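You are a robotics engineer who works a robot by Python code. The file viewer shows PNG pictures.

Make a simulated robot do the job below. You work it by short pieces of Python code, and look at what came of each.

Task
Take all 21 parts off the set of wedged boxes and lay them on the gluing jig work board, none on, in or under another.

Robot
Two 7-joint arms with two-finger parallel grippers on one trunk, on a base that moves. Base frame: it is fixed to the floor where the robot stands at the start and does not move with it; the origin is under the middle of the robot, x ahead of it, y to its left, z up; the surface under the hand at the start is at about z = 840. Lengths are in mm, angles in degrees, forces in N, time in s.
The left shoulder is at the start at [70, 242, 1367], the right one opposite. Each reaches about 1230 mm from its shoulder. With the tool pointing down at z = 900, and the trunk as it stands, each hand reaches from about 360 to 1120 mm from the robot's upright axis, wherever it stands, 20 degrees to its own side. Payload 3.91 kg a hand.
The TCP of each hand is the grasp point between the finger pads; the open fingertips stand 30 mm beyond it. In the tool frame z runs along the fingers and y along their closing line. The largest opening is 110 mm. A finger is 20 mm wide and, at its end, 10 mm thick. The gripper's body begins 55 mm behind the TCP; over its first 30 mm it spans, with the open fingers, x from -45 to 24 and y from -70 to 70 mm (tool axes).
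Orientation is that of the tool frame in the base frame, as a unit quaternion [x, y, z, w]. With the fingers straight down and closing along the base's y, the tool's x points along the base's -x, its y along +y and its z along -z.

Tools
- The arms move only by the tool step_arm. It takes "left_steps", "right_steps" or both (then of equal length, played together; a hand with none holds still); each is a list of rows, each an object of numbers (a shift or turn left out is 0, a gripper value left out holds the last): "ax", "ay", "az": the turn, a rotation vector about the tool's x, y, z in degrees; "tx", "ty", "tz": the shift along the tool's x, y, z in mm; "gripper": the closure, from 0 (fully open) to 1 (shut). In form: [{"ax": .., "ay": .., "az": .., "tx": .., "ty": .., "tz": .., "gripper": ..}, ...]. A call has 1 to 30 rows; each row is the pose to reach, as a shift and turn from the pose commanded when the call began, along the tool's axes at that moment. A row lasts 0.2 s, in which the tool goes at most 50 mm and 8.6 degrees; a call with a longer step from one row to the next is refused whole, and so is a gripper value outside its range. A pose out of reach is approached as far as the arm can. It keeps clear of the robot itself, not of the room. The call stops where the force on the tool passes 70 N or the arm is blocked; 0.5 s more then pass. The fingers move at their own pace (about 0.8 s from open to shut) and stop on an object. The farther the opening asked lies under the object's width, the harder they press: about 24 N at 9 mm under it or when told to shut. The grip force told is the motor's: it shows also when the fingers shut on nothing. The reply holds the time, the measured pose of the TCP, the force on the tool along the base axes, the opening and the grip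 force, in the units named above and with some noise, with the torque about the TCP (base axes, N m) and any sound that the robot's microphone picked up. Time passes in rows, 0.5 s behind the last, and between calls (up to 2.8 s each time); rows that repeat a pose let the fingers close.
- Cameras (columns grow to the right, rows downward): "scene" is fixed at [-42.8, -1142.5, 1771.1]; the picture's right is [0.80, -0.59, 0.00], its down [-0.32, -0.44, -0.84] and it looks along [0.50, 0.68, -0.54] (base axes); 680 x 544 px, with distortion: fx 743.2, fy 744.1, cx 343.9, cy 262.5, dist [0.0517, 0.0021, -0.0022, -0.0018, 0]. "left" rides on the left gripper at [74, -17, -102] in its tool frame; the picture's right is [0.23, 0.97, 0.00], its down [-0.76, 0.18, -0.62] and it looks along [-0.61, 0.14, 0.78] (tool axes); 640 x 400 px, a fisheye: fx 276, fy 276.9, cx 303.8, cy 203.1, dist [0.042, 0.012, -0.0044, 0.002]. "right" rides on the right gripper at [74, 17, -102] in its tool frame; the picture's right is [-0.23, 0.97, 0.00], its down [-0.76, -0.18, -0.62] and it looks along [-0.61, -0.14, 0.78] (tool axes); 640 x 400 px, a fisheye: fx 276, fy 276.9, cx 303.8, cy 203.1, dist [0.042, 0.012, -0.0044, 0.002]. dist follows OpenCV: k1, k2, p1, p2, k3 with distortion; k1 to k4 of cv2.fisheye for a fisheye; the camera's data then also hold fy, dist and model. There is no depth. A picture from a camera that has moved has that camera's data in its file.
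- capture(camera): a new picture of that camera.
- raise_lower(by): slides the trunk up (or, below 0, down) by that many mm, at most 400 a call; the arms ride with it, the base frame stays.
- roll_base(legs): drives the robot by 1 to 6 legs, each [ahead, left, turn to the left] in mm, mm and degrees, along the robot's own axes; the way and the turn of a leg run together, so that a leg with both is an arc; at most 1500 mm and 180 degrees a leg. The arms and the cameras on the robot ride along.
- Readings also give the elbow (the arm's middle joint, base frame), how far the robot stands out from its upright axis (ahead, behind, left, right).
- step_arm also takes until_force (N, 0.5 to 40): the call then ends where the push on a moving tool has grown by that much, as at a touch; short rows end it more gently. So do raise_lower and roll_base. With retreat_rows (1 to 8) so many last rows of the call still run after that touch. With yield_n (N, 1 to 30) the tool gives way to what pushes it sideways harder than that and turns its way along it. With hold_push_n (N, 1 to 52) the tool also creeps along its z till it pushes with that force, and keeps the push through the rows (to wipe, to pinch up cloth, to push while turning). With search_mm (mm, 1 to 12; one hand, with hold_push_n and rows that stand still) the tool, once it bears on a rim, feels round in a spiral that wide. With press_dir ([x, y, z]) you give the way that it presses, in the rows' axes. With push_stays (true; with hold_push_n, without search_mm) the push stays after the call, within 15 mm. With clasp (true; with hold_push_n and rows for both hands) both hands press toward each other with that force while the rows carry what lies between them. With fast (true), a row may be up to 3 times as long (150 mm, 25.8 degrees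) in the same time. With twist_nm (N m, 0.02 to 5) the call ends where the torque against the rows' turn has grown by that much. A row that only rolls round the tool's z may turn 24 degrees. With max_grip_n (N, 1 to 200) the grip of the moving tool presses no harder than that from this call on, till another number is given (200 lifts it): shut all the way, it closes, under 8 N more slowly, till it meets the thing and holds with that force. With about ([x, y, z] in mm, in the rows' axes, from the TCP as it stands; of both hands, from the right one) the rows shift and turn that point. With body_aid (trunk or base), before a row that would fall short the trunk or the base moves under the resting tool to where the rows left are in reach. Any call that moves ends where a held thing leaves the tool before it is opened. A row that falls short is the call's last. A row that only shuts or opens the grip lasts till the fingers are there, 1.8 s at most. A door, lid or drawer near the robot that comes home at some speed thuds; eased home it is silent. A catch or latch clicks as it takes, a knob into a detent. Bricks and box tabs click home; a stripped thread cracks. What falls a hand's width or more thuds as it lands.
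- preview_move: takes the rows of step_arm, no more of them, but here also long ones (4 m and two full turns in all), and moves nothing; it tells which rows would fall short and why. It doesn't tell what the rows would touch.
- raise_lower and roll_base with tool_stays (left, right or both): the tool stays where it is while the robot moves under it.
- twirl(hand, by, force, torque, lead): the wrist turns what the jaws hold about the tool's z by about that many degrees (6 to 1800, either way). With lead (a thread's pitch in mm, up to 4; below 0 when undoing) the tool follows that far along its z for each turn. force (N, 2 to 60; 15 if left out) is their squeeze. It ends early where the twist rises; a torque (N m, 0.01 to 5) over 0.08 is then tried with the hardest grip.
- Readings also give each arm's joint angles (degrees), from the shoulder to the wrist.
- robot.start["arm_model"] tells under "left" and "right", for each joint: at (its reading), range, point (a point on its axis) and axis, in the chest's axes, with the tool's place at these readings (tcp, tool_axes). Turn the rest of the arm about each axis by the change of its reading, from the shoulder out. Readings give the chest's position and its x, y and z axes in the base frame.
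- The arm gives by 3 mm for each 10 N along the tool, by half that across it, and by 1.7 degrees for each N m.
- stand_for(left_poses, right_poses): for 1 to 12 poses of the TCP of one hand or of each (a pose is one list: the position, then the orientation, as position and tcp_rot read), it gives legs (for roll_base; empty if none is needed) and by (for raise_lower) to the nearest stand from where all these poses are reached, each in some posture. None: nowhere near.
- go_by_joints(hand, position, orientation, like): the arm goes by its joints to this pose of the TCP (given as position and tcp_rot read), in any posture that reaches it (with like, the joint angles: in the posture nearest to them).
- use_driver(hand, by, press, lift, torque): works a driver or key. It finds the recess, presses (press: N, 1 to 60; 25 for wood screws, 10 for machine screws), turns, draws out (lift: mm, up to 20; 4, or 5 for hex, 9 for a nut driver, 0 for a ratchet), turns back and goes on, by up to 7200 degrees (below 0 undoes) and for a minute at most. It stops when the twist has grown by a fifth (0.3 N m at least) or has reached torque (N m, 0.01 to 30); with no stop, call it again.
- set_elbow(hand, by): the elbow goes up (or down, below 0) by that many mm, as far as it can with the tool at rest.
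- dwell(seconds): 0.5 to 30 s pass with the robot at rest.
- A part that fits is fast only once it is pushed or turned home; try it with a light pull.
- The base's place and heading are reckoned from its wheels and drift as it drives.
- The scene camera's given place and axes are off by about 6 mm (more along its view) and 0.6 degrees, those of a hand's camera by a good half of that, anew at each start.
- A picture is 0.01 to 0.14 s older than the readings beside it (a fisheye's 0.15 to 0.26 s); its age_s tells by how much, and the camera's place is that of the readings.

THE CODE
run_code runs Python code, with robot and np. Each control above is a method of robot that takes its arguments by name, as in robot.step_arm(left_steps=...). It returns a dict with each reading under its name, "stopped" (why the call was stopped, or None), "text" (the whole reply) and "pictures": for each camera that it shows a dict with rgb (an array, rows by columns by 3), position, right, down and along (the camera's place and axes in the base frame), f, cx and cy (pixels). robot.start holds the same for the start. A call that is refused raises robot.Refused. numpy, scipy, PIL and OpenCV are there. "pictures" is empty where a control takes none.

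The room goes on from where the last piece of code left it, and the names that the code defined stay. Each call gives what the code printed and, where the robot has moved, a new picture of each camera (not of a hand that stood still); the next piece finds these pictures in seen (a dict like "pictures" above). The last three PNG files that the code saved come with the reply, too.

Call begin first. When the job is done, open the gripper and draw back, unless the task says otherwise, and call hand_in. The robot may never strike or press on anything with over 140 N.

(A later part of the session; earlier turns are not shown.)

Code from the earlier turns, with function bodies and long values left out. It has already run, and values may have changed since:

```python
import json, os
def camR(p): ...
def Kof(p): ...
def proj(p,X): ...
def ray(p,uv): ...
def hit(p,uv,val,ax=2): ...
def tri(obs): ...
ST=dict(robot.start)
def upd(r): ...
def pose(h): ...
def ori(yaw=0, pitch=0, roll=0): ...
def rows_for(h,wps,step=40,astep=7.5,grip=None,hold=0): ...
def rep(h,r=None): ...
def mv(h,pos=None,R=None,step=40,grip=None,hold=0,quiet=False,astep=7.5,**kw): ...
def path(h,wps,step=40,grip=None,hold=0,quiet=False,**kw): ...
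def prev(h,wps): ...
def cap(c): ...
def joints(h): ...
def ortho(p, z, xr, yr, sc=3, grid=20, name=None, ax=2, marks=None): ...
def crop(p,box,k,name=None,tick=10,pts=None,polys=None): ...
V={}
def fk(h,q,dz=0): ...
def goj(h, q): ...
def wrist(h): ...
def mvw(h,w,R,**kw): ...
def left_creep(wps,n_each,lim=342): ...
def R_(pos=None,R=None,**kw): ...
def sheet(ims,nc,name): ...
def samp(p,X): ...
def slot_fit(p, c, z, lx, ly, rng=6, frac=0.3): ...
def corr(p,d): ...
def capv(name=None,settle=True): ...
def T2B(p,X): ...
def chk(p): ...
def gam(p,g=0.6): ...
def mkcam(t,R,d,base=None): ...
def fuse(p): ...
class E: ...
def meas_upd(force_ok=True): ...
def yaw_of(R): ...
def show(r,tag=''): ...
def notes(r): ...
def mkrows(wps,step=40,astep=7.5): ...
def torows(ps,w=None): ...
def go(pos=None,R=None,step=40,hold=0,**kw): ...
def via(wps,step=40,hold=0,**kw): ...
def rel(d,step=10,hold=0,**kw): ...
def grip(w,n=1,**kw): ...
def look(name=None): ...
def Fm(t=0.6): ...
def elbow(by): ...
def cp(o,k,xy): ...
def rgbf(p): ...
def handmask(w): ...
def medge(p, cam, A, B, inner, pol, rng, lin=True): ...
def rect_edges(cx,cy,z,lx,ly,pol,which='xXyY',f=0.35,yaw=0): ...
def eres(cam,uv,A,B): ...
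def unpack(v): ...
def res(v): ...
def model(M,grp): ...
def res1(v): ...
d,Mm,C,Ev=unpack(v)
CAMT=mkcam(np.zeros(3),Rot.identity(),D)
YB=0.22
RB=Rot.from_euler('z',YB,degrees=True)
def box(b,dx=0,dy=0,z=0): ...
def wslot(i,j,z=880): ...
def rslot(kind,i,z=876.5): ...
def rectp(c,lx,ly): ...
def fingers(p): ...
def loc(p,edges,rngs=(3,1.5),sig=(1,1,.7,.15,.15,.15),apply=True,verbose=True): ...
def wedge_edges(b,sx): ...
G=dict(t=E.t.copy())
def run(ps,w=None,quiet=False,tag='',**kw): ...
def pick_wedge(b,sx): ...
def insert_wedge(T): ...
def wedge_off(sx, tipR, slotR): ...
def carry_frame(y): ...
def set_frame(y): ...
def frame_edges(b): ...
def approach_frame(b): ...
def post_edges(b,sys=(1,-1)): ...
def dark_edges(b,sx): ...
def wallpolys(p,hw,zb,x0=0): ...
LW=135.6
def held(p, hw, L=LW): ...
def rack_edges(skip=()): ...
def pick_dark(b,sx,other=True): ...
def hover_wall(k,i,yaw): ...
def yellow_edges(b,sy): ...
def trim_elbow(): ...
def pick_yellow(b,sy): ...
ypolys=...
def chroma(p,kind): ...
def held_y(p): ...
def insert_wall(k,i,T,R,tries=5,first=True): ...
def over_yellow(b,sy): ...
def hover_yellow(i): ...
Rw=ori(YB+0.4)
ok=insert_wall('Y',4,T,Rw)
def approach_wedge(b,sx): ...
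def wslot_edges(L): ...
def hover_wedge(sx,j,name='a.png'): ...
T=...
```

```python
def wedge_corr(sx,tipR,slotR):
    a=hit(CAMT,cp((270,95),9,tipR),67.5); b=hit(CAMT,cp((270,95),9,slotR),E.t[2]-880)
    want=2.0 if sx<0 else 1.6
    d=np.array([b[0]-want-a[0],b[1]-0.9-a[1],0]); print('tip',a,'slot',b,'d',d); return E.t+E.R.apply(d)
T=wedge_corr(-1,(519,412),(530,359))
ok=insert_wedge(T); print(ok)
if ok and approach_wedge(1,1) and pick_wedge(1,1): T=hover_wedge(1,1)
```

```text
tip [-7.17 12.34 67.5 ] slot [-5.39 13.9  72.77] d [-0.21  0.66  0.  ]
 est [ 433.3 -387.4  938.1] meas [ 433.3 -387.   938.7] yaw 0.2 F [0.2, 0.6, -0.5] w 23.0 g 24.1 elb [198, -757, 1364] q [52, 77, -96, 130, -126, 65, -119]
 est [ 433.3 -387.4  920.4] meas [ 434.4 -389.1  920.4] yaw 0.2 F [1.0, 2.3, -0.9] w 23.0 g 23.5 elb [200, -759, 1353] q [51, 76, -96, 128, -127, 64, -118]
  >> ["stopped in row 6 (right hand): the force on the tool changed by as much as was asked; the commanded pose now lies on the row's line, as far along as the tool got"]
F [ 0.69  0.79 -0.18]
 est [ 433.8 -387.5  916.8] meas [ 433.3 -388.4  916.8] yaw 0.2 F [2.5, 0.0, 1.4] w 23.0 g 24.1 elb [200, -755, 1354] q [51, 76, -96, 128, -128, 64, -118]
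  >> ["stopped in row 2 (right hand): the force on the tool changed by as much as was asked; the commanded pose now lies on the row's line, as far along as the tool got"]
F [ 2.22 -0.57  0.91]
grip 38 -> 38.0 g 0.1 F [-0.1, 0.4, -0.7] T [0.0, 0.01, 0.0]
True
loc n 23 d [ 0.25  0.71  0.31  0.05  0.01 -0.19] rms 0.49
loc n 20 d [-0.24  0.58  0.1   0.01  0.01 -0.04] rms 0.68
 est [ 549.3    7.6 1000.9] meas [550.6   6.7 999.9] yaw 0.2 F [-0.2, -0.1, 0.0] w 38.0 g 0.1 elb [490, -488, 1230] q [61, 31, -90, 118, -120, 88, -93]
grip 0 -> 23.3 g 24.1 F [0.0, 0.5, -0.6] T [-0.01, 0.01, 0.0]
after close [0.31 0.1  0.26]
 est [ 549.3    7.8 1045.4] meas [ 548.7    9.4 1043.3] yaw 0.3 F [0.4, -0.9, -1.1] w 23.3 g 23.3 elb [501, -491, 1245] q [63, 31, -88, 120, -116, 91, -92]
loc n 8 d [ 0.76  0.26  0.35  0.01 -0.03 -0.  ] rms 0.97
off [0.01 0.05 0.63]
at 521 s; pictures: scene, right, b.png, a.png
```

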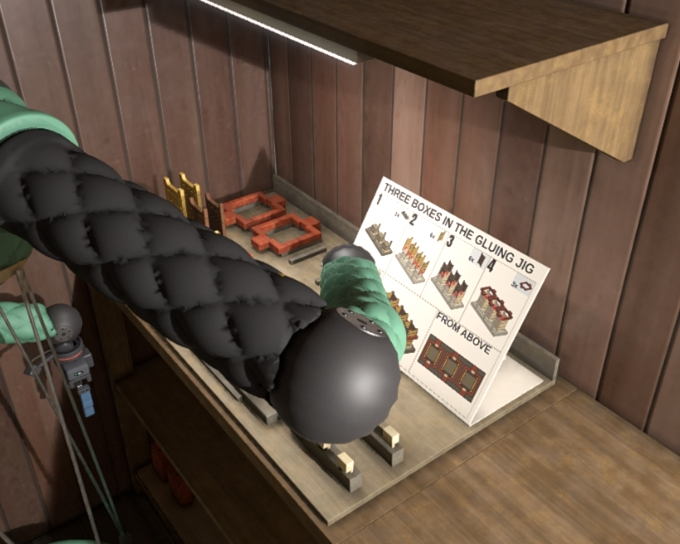

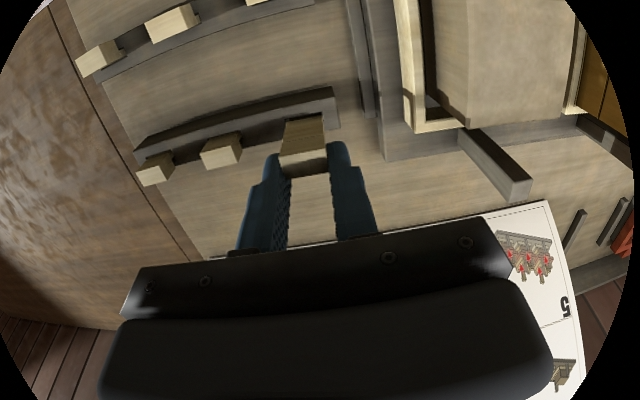

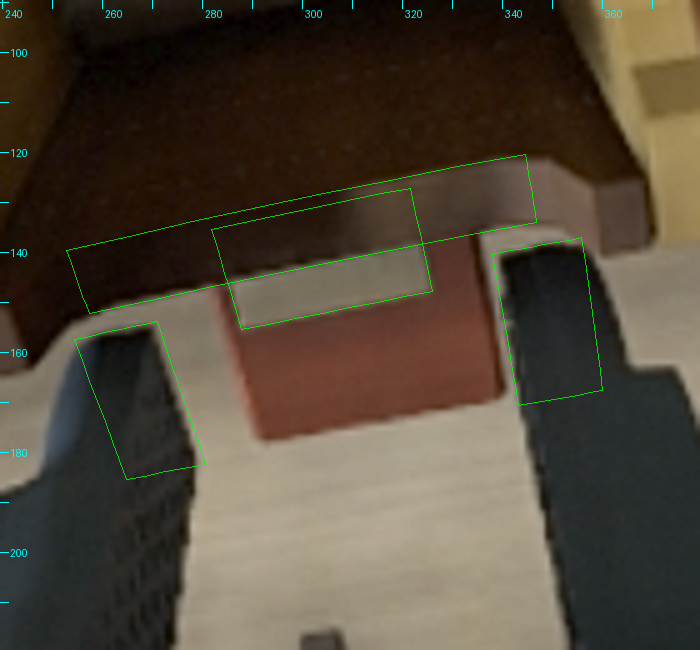

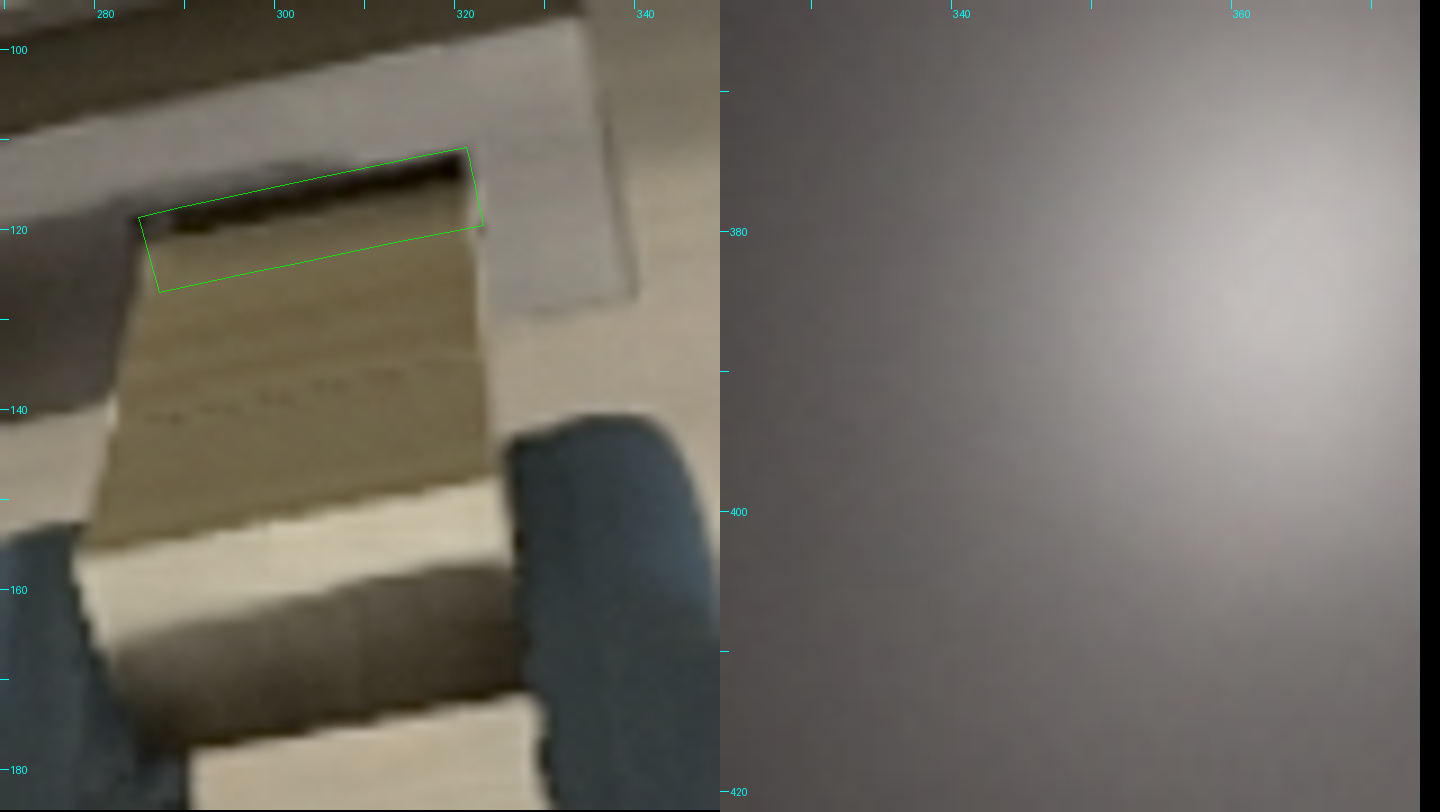

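```python
T=wedge_corr(1,(466,176),(468,149))
ok=insert_wedge(T); print(ok)
def approach_frame(b):
    via([((E.t[0],E.t[1],max(E.t[2],1064)),None),(box(b,-30,0,1064),ori(YB))],step=40,quiet=True,w=54)
    trim_elbow()
    p=look(); loc(p,post_edges(0)+post_edges(1)+frame_edges(b))
    via([(box(b,-50,0,1062),ori(YB)),(box(b,-74,0,1040),ori(YB)),(box(b,-74,0,1006),ori(YB),15)],quiet=True)
    p=look('g1'); loc(p,frame_edges(b)[:3]+rect_edges(*box(b)[:2],967,122,122,0,'yY',yaw=np.radians(YB)),apply=False)
    r=go(box(b,-74,0,977),ori(YB),step=5,until_force=4)
    if r['stopped']: return False
    F1=Fm(); grip(0,n=2); f=Fm()-F1; print('after close',f)
    G['t']=E.t.copy(); G['c']=box(b,0,0,968)
    return 35<ST['right_grip_width']<39 and np.linalg.norm(f)<4
if ok and approach_frame(1) and carry_frame(17):
    p=V['k3']; ortho(gam(p,0.7),862,(640,860),(-100,130),4,10,'a.png',marks=[[(715,y-6),(816,y-6),(816,y+6),(715,y+6)] for y in(-35,70)])
```

```text
tip [12.68 12.08 67.5 ] slot [12.47 12.5  73.63] d [-1.8  -0.48  0.  ]
 est [ 538.6 -387.8  944.6] meas [ 538.4 -387.6  944.6] yaw 0.2 F [0.2, 0.7, -0.2] w 23.3 g 24.4 elb [245, -740, 1341] q [55, 71, -90, 120, -118, 68, -125]
  >> ["stopped in row 5 (right hand): the force on the tool changed by as much as was asked; the commanded pose now lies on the row's line, as far along as the tool got"]
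F [-0.04  0.69 -0.08]
False
at 524 s; pictures: scene, right
```

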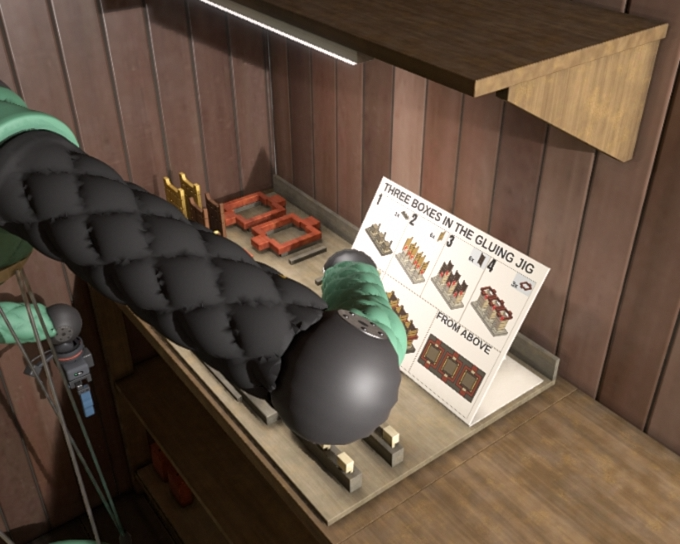

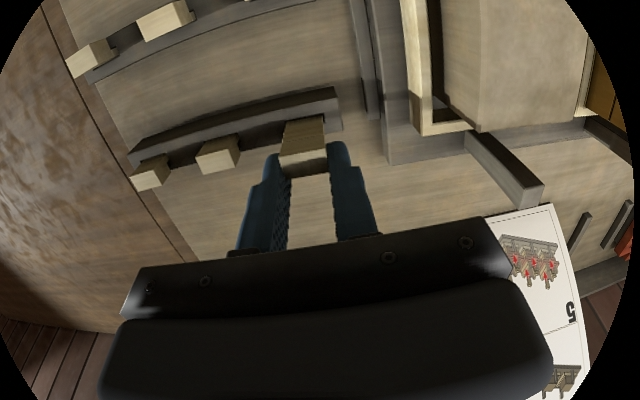

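```python
p=look('h3')
crop(gam(p,0.6),(270,95,350,185),9,'a.png',polys=[rectp(wslot(1,1),6.5,25.6)]); print(E.t-wslot(1,1))
```

```text
[11.35 -0.24 64.75]
at 524 s; pictures: scene, a.png
```

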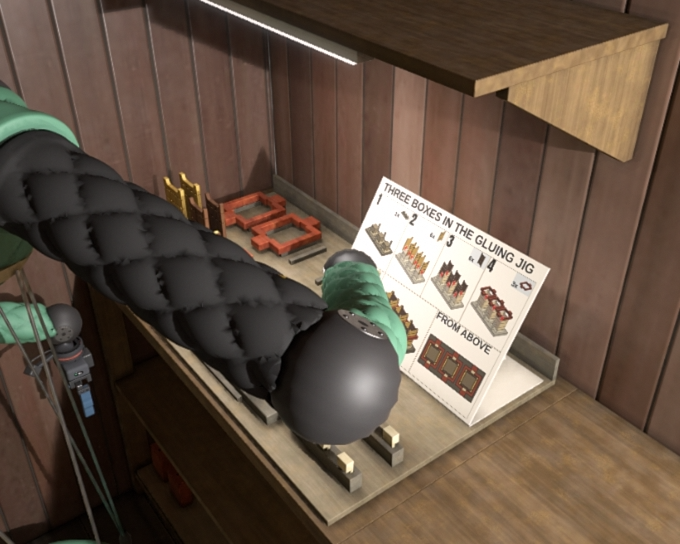

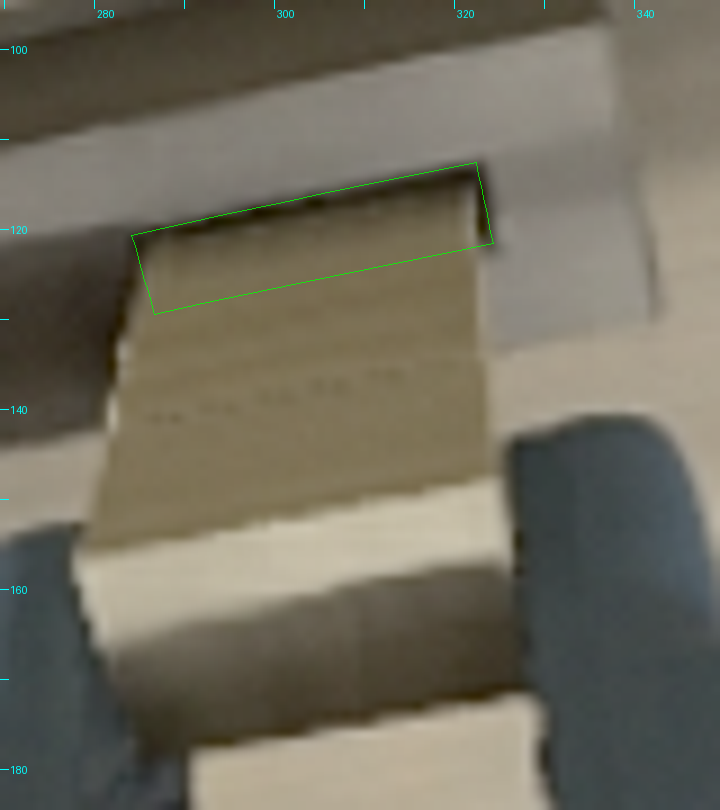

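```python
T=E.t+[0,0.8,6]
rel((0,0,6),quiet=True)
ok=insert_wedge(T); print(ok)
if ok and approach_frame(1) and carry_frame(17):
    p=V['k3']; ortho(gam(p,0.7),862,(640,860),(-100,130),4,10,'a.png',marks=[[(715,y-6),(816,y-6),(816,y+6),(715,y+6)] for y in(-35,70)])
```

```text
est [ 538.6 -387.4  938.2] meas [ 538.1 -388.8  938.8] yaw 0.2 F [0.2, 0.1, 0.6] w 23.3 g 24.1 elb [246, -741, 1337] q [55, 70, -90, 120, -118, 68, -125]
 est [ 538.6 -387.4  916.7] meas [ 538.5 -388.7  916.7] yaw 0.2 F [-0.3, -0.6, 2.0] w 23.3 g 24.0 elb [253, -736, 1328] q [53, 69, -91, 118, -120, 66, -125]
  >> ["stopped in row 6 (right hand): the force on the tool changed by as much as was asked; the commanded pose now lies on the row's line, as far along as the tool got"]
F [ 0.06 -0.07  2.08]
grip 38 -> 38.1 g 0.1 F [-0.9, -0.7, 0.7] T [-0.01, 0.02, -0.02]
True
loc n 11 d [-0.54  0.77  0.22  0.07  0.06 -0.09] rms 0.76
loc: few edges 2
 est [417.3   7.4 976.8] meas [418.7   8.2 975.5] yaw 0.2 F [-0.1, 0.1, -0.5] w 53.9 g 0.1 elb [459, -488, 1181] q [54, 31, -95, 129, -129, 92, -82]
grip 0 -> 37.5 g 24.7 F [0.0, 0.0, 0.1] T [-0.01, 0.04, 0.0]
after close [0.18 0.29 0.1 ]
 est [ 417.8    7.2 1047.1] meas [ 418.8    6.8 1047.6] yaw 0.2 F [-0.3, 0.8, -1.0] w 37.5 g 24.0 elb [476, -489, 1209] q [58, 31, -91, 134, -123, 96, -79]
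[-0.4  -0.13 -0.71]
 est [692.1  15.4 931.2] meas [692.3  13.7 932.6] yaw 0.2 F [-0.2, 0.3, -1.0] w 37.5 g 24.5 elb [507, -445, 1213] q [60, 26, -88, 97, -119, 82, -108]
at 552 s; pictures: scene, right, b.png, a.png
```

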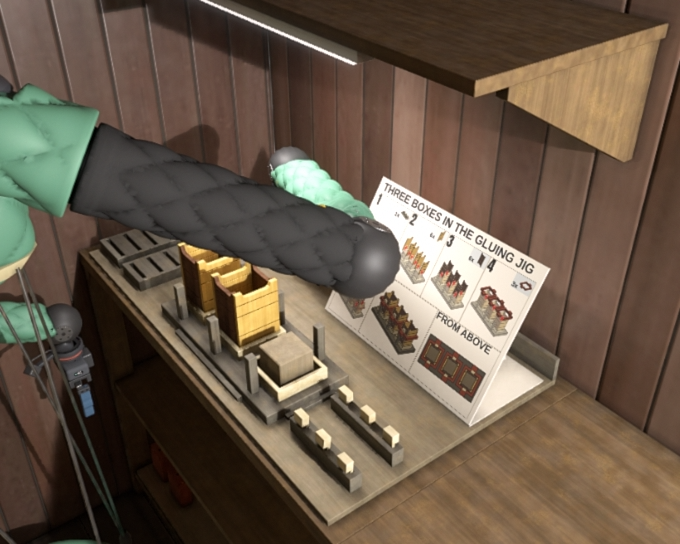

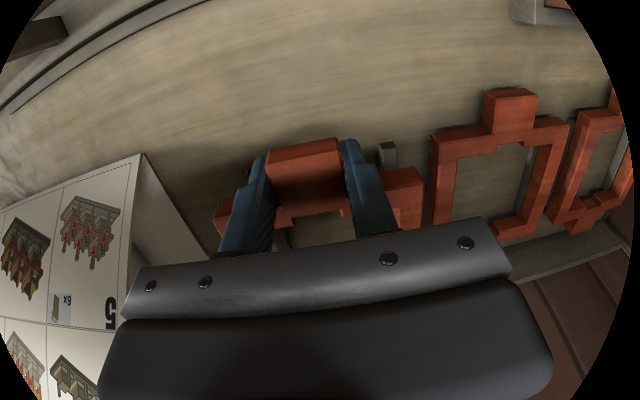

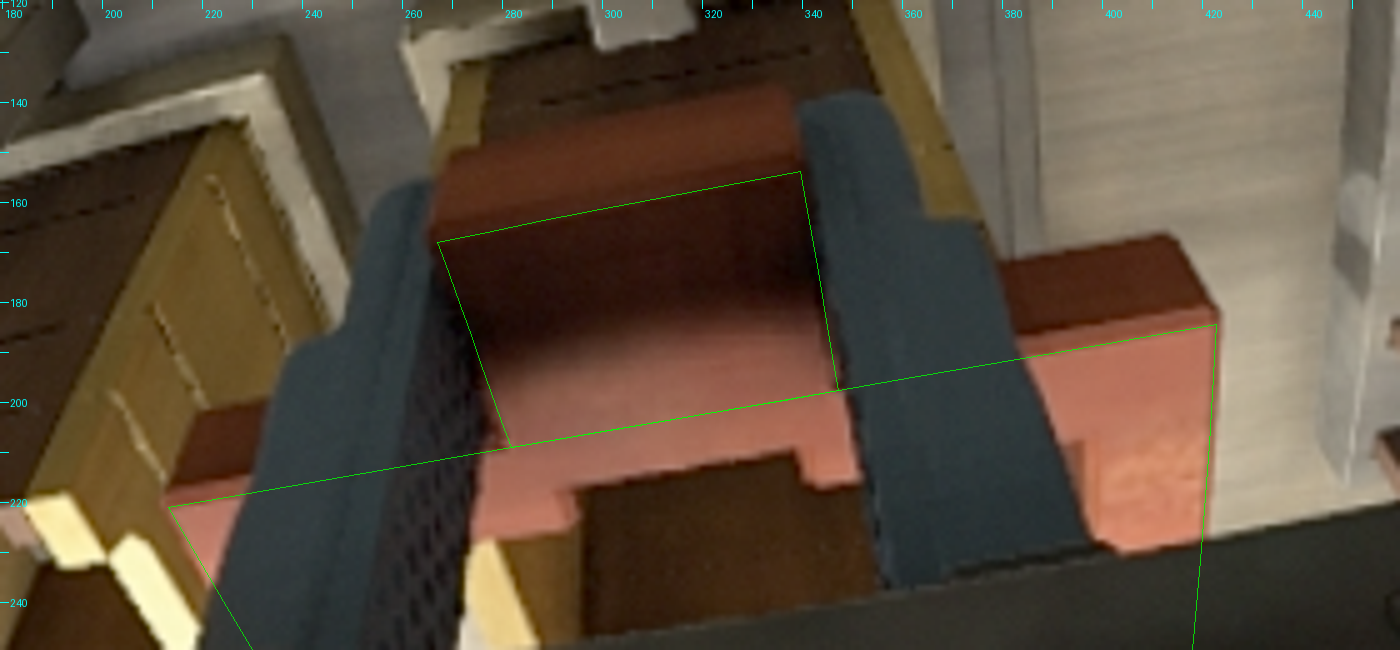

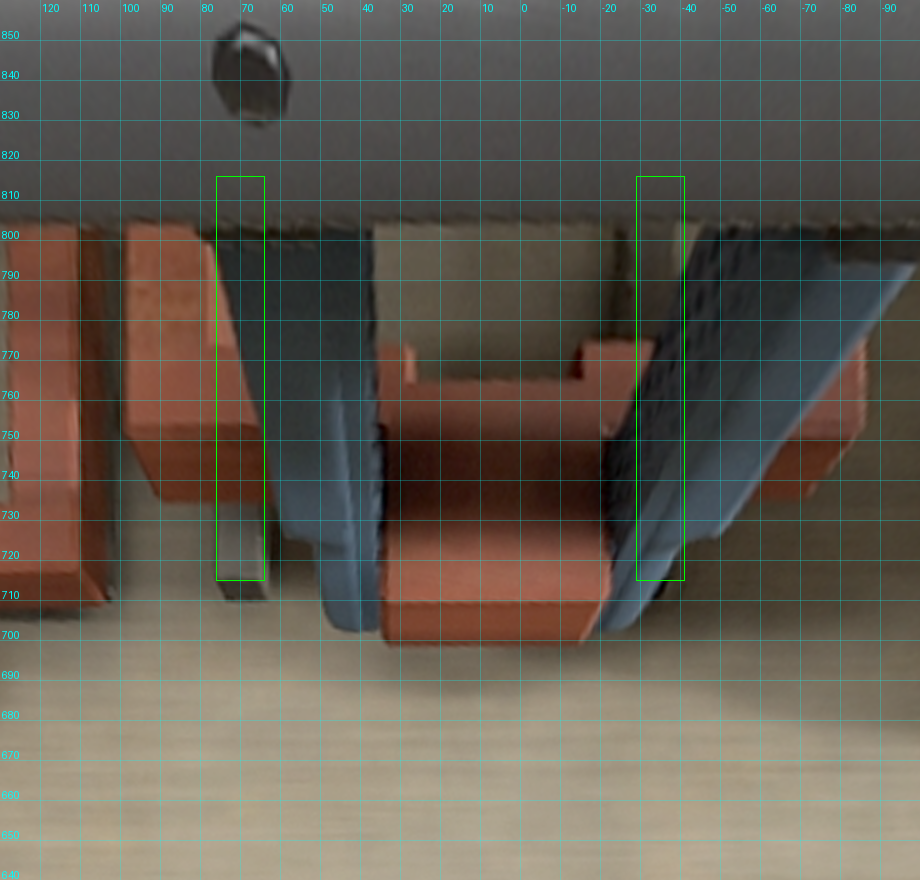

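```python
ok=set_frame(17.8); print(ok)
if ok: os.replace('a.png','c.png')
def pick_dark(b,sx):
    R=ori(YB-90)
    via([((E.t[0],E.t[1],max(E.t[2],1068)),None),(box(b,sx*40,0,1068),R)],step=40,w=30,quiet=True)
    trim_elbow()
    go(box(b,sx*40,0,1050),R,step=15,quiet=True)
    p=look('d0'); x=loc(p,post_edges(b)+dark_edges(b,sx))
    crop(gam(p,0.7),(200,60,420,240),3,'b.png',polys=[rectp(box(b,sx*40,0,1002),8,48)]+[rectp(box(b,s1*37.5,sy*40,1012.5),13,8) for s1 in(1,-1) for sy in(1,-1)]+fingers(p))
    if x is None or np.abs(x[:3]).max()>2: return False
    go(box(b,sx*40,0,1045),R,quiet=True)
    r=go(box(b,sx*40,0,1007),R,step=5,until_force=4)
    if r['stopped']: return False
    G['F']=Fm(); grip(0,n=2); f=Fm()-G['F']; print('after close',f)
    if not 6<ST['right_grip_width']<9 or np.linalg.norm(f)>4: return False
    if b==0 and sx==-1:
        r=go([E.t[0],E.t[1],1100],step=5,until_force=8)
        if r['stopped']: return False
        r=go(E.t+RB.apply([20,0,65]),step=5,until_force=6)
    else: r=go([E.t[0],E.t[1],1165],step=5,until_force=8)
    return not r['stopped']
def hover_dark(i):
    k='D'; R=ori(YB-90); hw=35.5
    via([((max(E.t[0],480),E.t[1]+30,1165),None),(rslot(k,i,1165),R)],step=35,tag='over')
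    go(rslot(k,i,1050),R,step=25,quiet=True)
    p=look('d2'); loc(p,rack_edges([(k,i)])); h=held(p,hw)
    xb=float(np.clip(h['xt'],-2,2))
    T=rslot(k,i,1017)-R.apply([xb,0,0])
    go(T,R,step=10,quiet=True)
    q=look('d3'); loc(q,rack_edges([(k,i)])); print('off',E.t-T)
    pol=lambda p:[T2B(p,[(hw+xb,-4,-5.5),(hw+xb,4,-5.5),(hw+xb,4,LW),(hw+xb,-4,LW)])]
    sheet([crop(gam(p,0.65),(272,35,332,145),8,polys=pol(p)),crop(gam(q,0.65),(272,35,332,145),8,polys=[rectp(rslot(k,i),9.7,73.4)])],2,'a.png')
    return T,R
if ok and pick_dark(0,1): T,Rw=hover_dark(3)
```

```text
est [692.2  17.8 888.9] meas [691.7  18.9 888.9] yaw 0.2 F [-0.5, -0.1, -0.9] w 37.5 g 24.0 elb [500, -432, 1194] q [58, 24, -90, 93, -120, 79, -109]
  >> ["stopped in row 7 (right hand): the force on the tool changed by as much as was asked; the commanded pose now lies on the row's line, as far along as the tool got"]
[-0.12  0.   -0.49] [-0.03, 0.02, -0.04]
grip 54 -> 54.5 g 0.0 F [-0.1, -1.0, 0.2] T [0.03, 0.01, 0.04]
True
loc n 13 d [ 0.33  1.21 -0.05 -0.06 -0.01 -0.2 ] rms 0.81
 est [ 531.5 -127.2 1006.7] meas [ 531.  -126.4 1005. ] yaw -89.8 F [0.0, 0.2, -0.5] w 30.3 g 0.0 elb [377, -604, 1198] q [48, 46, -77, 126, -124, 92, -14]
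grip 0 -> 7.2 g 23.9 F [-1.0, 0.3, -0.3] T [0.02, 0.01, 0.02]
after close [-0.56  0.11  0.35]
 est [ 531.6 -127.3 1165.1] meas [ 531.7 -127.7 1165.2] yaw -89.8 F [0.0, 0.4, -0.3] w 7.2 g 24.4 elb [426, -611, 1279] q [60, 46, -72, 133, -108, 101, -8]
over est [ 534.9  218.1 1164.6] meas [ 534.8  218.6 1164.3] yaw -89.8 F [-0.8, 0.2, -0.7] w 7.2 g 24.2 elb [589, -276, 1307] q [73, 8, -86, 110, -106, 97, 11]
loc n 24 d [ 0.14 -0.14  0.84 -0.03  0.05 -0.  ] rms 0.66
held {'xt': -1.38, 'xb': nan, 'yl': -0.86, 'yr': nan}
loc n 23 d [0.16 0.1  0.46 0.06 0.06 0.17] rms 0.47
off [-0.29 -0.19  0.19]
at 585 s; pictures: scene, right, c.png, b.png, a.png
```

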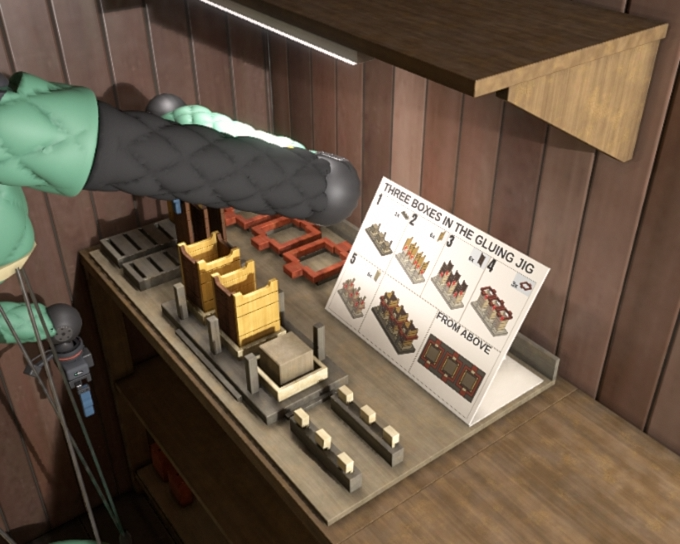

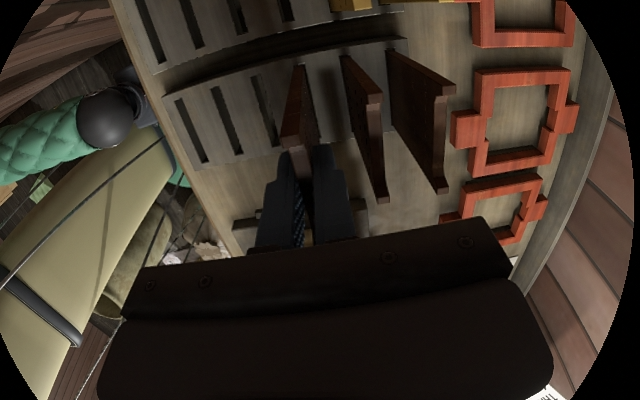

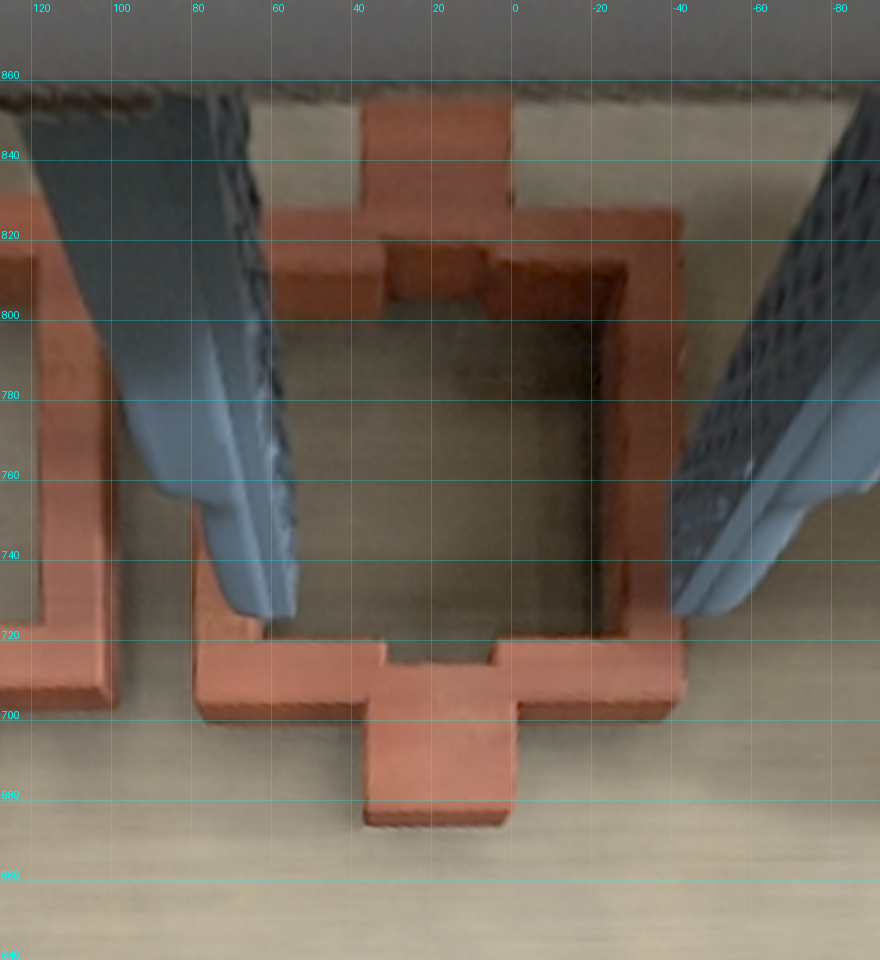

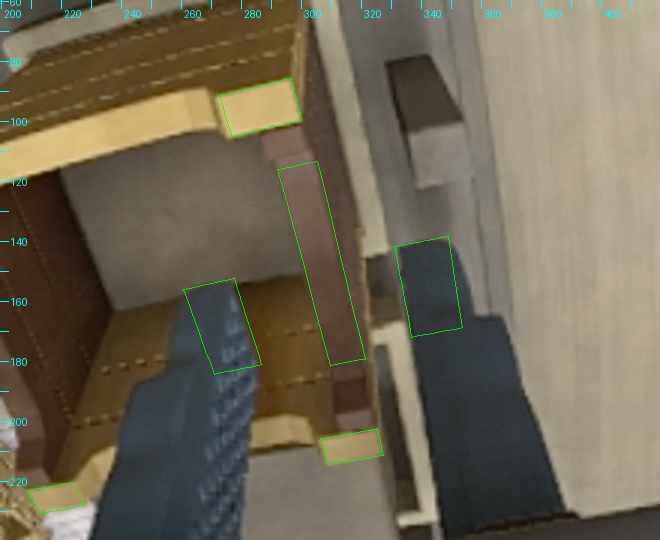

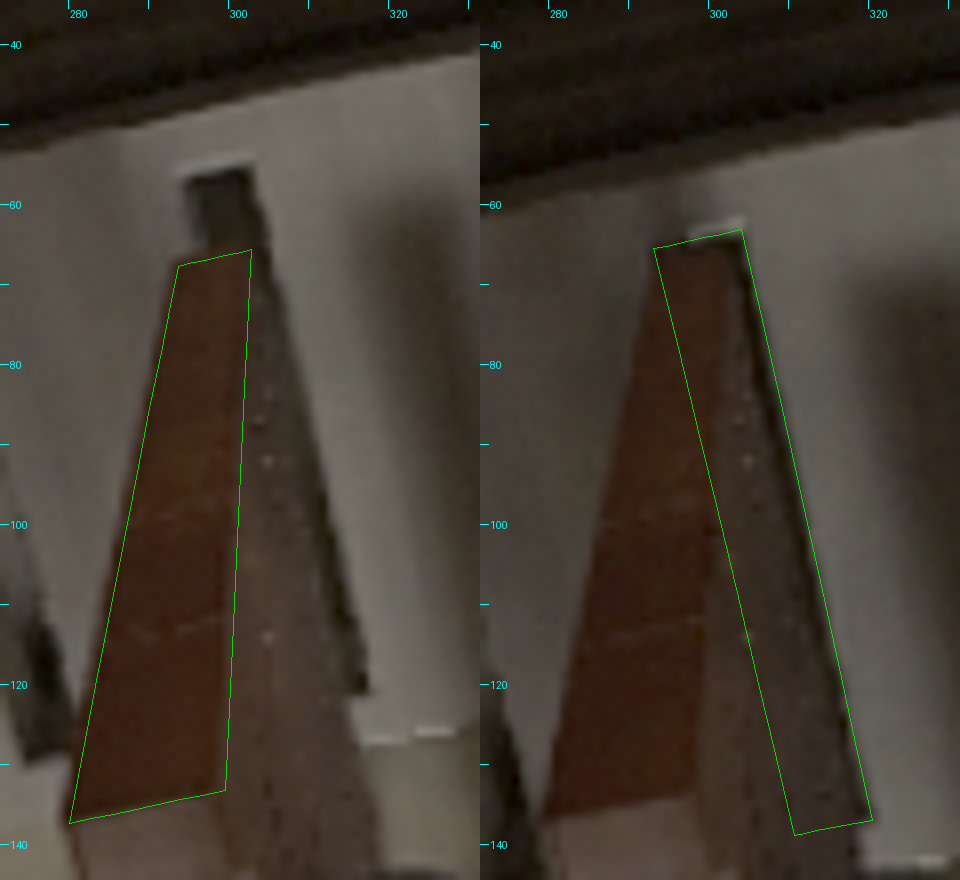

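```python
T=rslot('D',3,1017)+[0.4,0.6,0]
ok=insert_wall('D',3,T,Rw); print(ok)
if ok and pick_dark(0,-1): T,Rw=hover_dark(2)
```

```text
est [ 535.4  217.9 1010.2] meas [ 535.1  218.3 1010.2] yaw -89.8 F [-0.7, -0.3, -0.3] w 7.2 g 24.1 elb [560, -282, 1234] q [66, 8, -95, 104, -116, 88, 7]
  >> ["stopped in row 4 (right hand): the force on the tool changed by as much as was asked; the commanded pose now lies on the row's line, as far along as the tool got"]
loc n 23 d [ 0.81  0.88 -0.01  0.07 -0.03 -0.03] rms 0.53
  rest off [ 0.81  1.07 -6.97]
 est [535.5 217.8 983.7] meas [535.7 217.8 983.7] yaw -89.8 F [-1.4, -0.1, -1.0] w 7.2 g 24.1 elb [553, -283, 1222] q [64, 8, -96, 103, -117, 87, 7]
  >> ["stopped in row 7 (right hand): the force on the tool changed by as much as was asked; the commanded pose now lies on the row's line, as far along as the tool got"]
F [-0.65  0.34  0.06]
grip 22 -> 22.1 g 0.0 F [1.2, -1.1, 0.2] T [0.0, 0.07, -0.01]
True
elbow est [ 453.  -126.4 1068. ] meas [ 453.9 -126.5 1068. ] yaw -89.8 F [-0.5, -0.2, 0.5] w 30.2 g 0.0 elb [400, -619, 1260] q [58, 48, -86, 138, -119, 92, -2]
loc n 14 d [-0.6  -0.07 -0.81  0.04  0.06 -0.11] rms 0.73
 est [ 451.5 -127.9 1007.2] meas [ 450.8 -130.  1008.6] yaw -89.7 F [0.7, -0.3, 0.2] w 30.2 g 0.0 elb [384, -624, 1235] q [54, 48, -89, 134, -125, 89, -4]
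grip 0 -> 6.7 g 23.3 F [0.9, -0.3, 0.1] T [-0.02, -0.05, 0.01]
after close [ 0.3  -0.19 -0.04]
 est [ 451.3 -128.3 1099.9] meas [ 451.  -128.6 1099.5] yaw -89.8 F [-0.3, 0.6, -0.1] w 6.7 g 24.2 elb [402, -626, 1274] q [59, 49, -83, 140, -116, 95, -1]
 est [ 471.1 -128.5 1164.6] meas [ 470.4 -129.4 1163.8] yaw -89.8 F [-0.5, 0.3, 0.0] w 6.7 g 23.8 elb [424, -625, 1305] q [65, 48, -79, 140, -107, 98, -1]
over est [ 493.9  216.8 1165.9] meas [ 493.   216.5 1166.5] yaw -89.7 F [0.0, -0.8, 0.2] w 6.7 g 23.9 elb [591, -272, 1310] q [74, 7, -88, 115, -105, 97, 16]
loc n 16 d [-0.58  0.24  0.32  0.02  0.05 -0.02] rms 0.80
held {'xt': 1.49, 'xb': nan, 'yl': -0.54, 'yr': -0.77}
loc n 15 d [ 0.47  0.08  0.14  0.02 -0.01 -0.05] rms 0.74
off [ 0.4   0.05 -0.06]
at 623 s; pictures: scene, right, b.png, a.png
```

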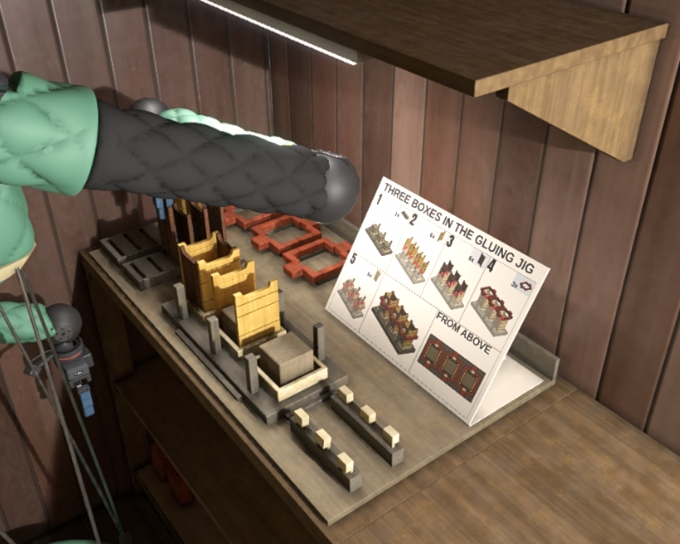

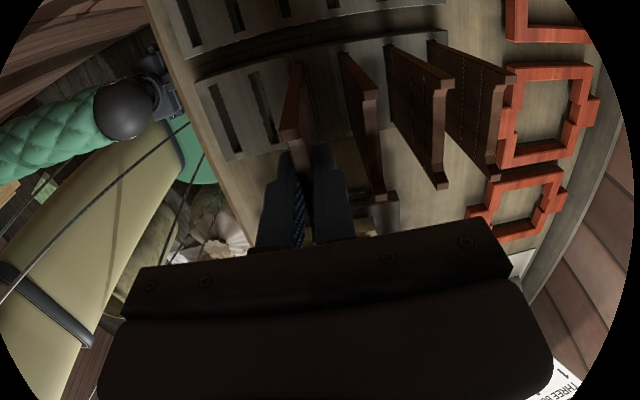

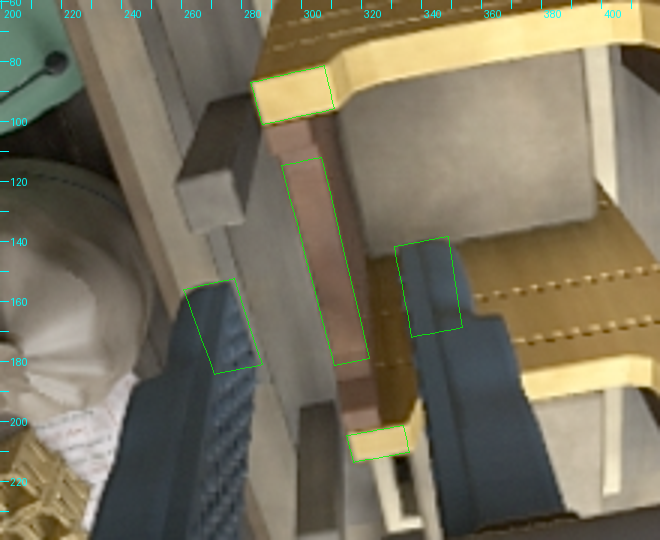

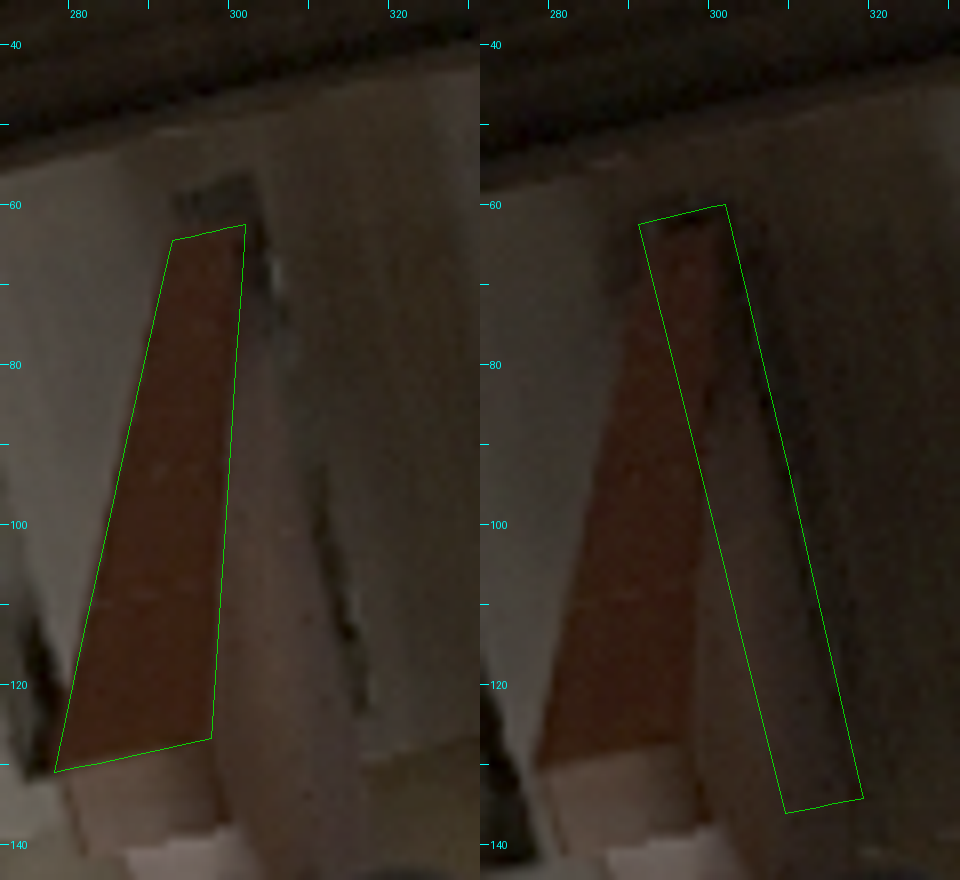

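```python
a=np.radians(YB); OE={}
def oedge(k,side,off,t0,t1):
    c=(rslot(k,2)+rslot(k,3))/2; n=RB.apply(dict(x=[-1,0,0],y=[0,-1,0],Y=[0,1,0])[side]); t=RB.apply([0,1,0] if side=='x' else [1,0,0])
    return (c+n*off+t*t0,c+n*off+t*t1,c+n*(off-3)+t*(t0+t1)/2,0)
for k,l in(('D',73.4),('Y',89.75)):
    for side,off in(('x',116),('y',l/2+8),('Y',l/2+8)):
        vals=[]
        for n in('r0','r1','r2','r3','r4','r5','r6'):
            for t0 in((-30,0) if side=='x' else(-110,-70,-30,10)):
                e=oedge(k,side,off,t0,t0+30); uv=medge(V[n],C[n],*e,2.5)
                if uv is not None: nn=(e[0]+e[1])/2-e[2]; nn/=np.linalg.norm(nn); vals.append(off+(hit(C[n],uv,876.5)-e[0])@nn)
        OE[k,side]=np.median(vals); print(k,side,round(OE[k,side],2),len(vals),np.percentile(vals,[20,80]))
rack_edges0=rack_edges
def rack_edges(skip=()):
    Ed=rack_edges0(skip)
    for (k,side),off in OE.items():
        for t0 in((-35,5) if side=='x' else(-110,-75,-40)): Ed.append(oedge(k,side,off,t0,t0+30))
    return Ed
loc(V['d3'],rack_edges([('D',2)])); print(E.t-T)
ok=insert_wall('D',2,T,Rw); print(ok)
```

```text
D x 116.72 8 [116.   117.05]
D y 43.78 14 [43.62 44.09]
D Y 44.38 27 [44.22 44.51]
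Y x 116.26 6 [116.02 116.32]
Y y 52.53 26 [52.45 52.75]
Y Y 52.45 10 [52.34 52.61]
loc n 24 d [ 0.11  0.08  0.14  0.01 -0.01 -0.06] rms 0.73
[0.51 0.13 0.08]
 est [495.  215.5 986.4] meas [494.8 214.5 986.4] yaw -89.8 F [0.5, 0.3, -0.4] w 6.7 g 23.9 elb [557, -280, 1226] q [65, 8, -98, 107, -118, 86, 11]
  >> ["stopped in row 7 (right hand): the force on the tool changed by as much as was asked; the commanded pose now lies on the row's line, as far along as the tool got"]
F [ 0.56  0.19 -0.4 ]
grip 22 -> 22.0 g 0.1 F [-0.5, 0.7, 0.0] T [-0.02, 0.01, -0.02]
True
at 631 s; pictures: scene, right
```

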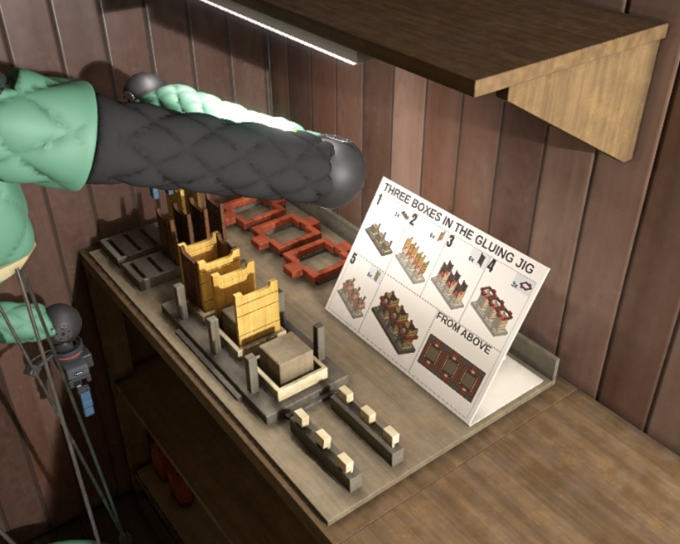

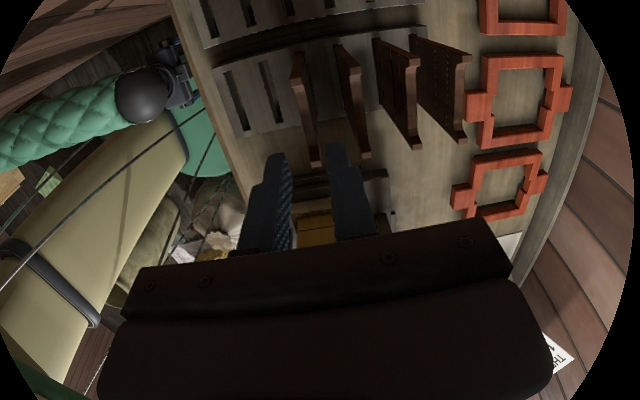

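```python
if pick_dark(1,1): T,Rw=hover_dark(1)
```

```text
elbow est [ 531.2    9.3 1068. ] meas [ 530.9    9.8 1068. ] yaw -89.6 F [0.2, -0.4, 0.1] w 30.0 g 0.1 elb [497, -490, 1236] q [62, 31, -85, 124, -116, 95, 0]
loc n 12 d [-0.05  0.77 -0.5   0.05 -0.01 -0.07] rms 0.55
 est [ 530.8    7.5 1007. ] meas [ 529.4    6.4 1006.8] yaw -89.8 F [-0.1, 0.0, -0.1] w 30.0 g 0.1 elb [481, -489, 1208] q [58, 31, -88, 121, -121, 91, -2]
grip 0 -> 6.8 g 24.5 F [-0.6, -0.2, -0.5] T [0.0, -0.01, 0.0]
after close [ 0.13 -0.22 -0.24]
 est [ 530.8    7.4 1165. ] meas [ 530.9    7.1 1164.9] yaw -89.8 F [-0.8, 0.3, -0.5] w 6.8 g 23.8 elb [518, -489, 1280] q [67, 31, -80, 127, -107, 101, 3]
over est [ 454.2  216.8 1165.2] meas [ 453.4  216.7 1165.4] yaw -89.8 F [-0.2, -0.5, 0.1] w 6.8 g 23.3 elb [587, -264, 1302] q [73, 6, -88, 118, -106, 98, 20]
loc n 18 d [ 0.93 -0.12  0.03 -0.02 -0.07 -0.07] rms 0.88
held {'xt': -0.15, 'xb': nan, 'yl': -0.44, 'yr': 0.53}
loc n 17 d [-0.86  0.2   0.18  0.01  0.04 -0.07] rms 0.78
off [-1.11  0.06  0.26]
at 655 s; pictures: scene, right, b.png, a.png
```

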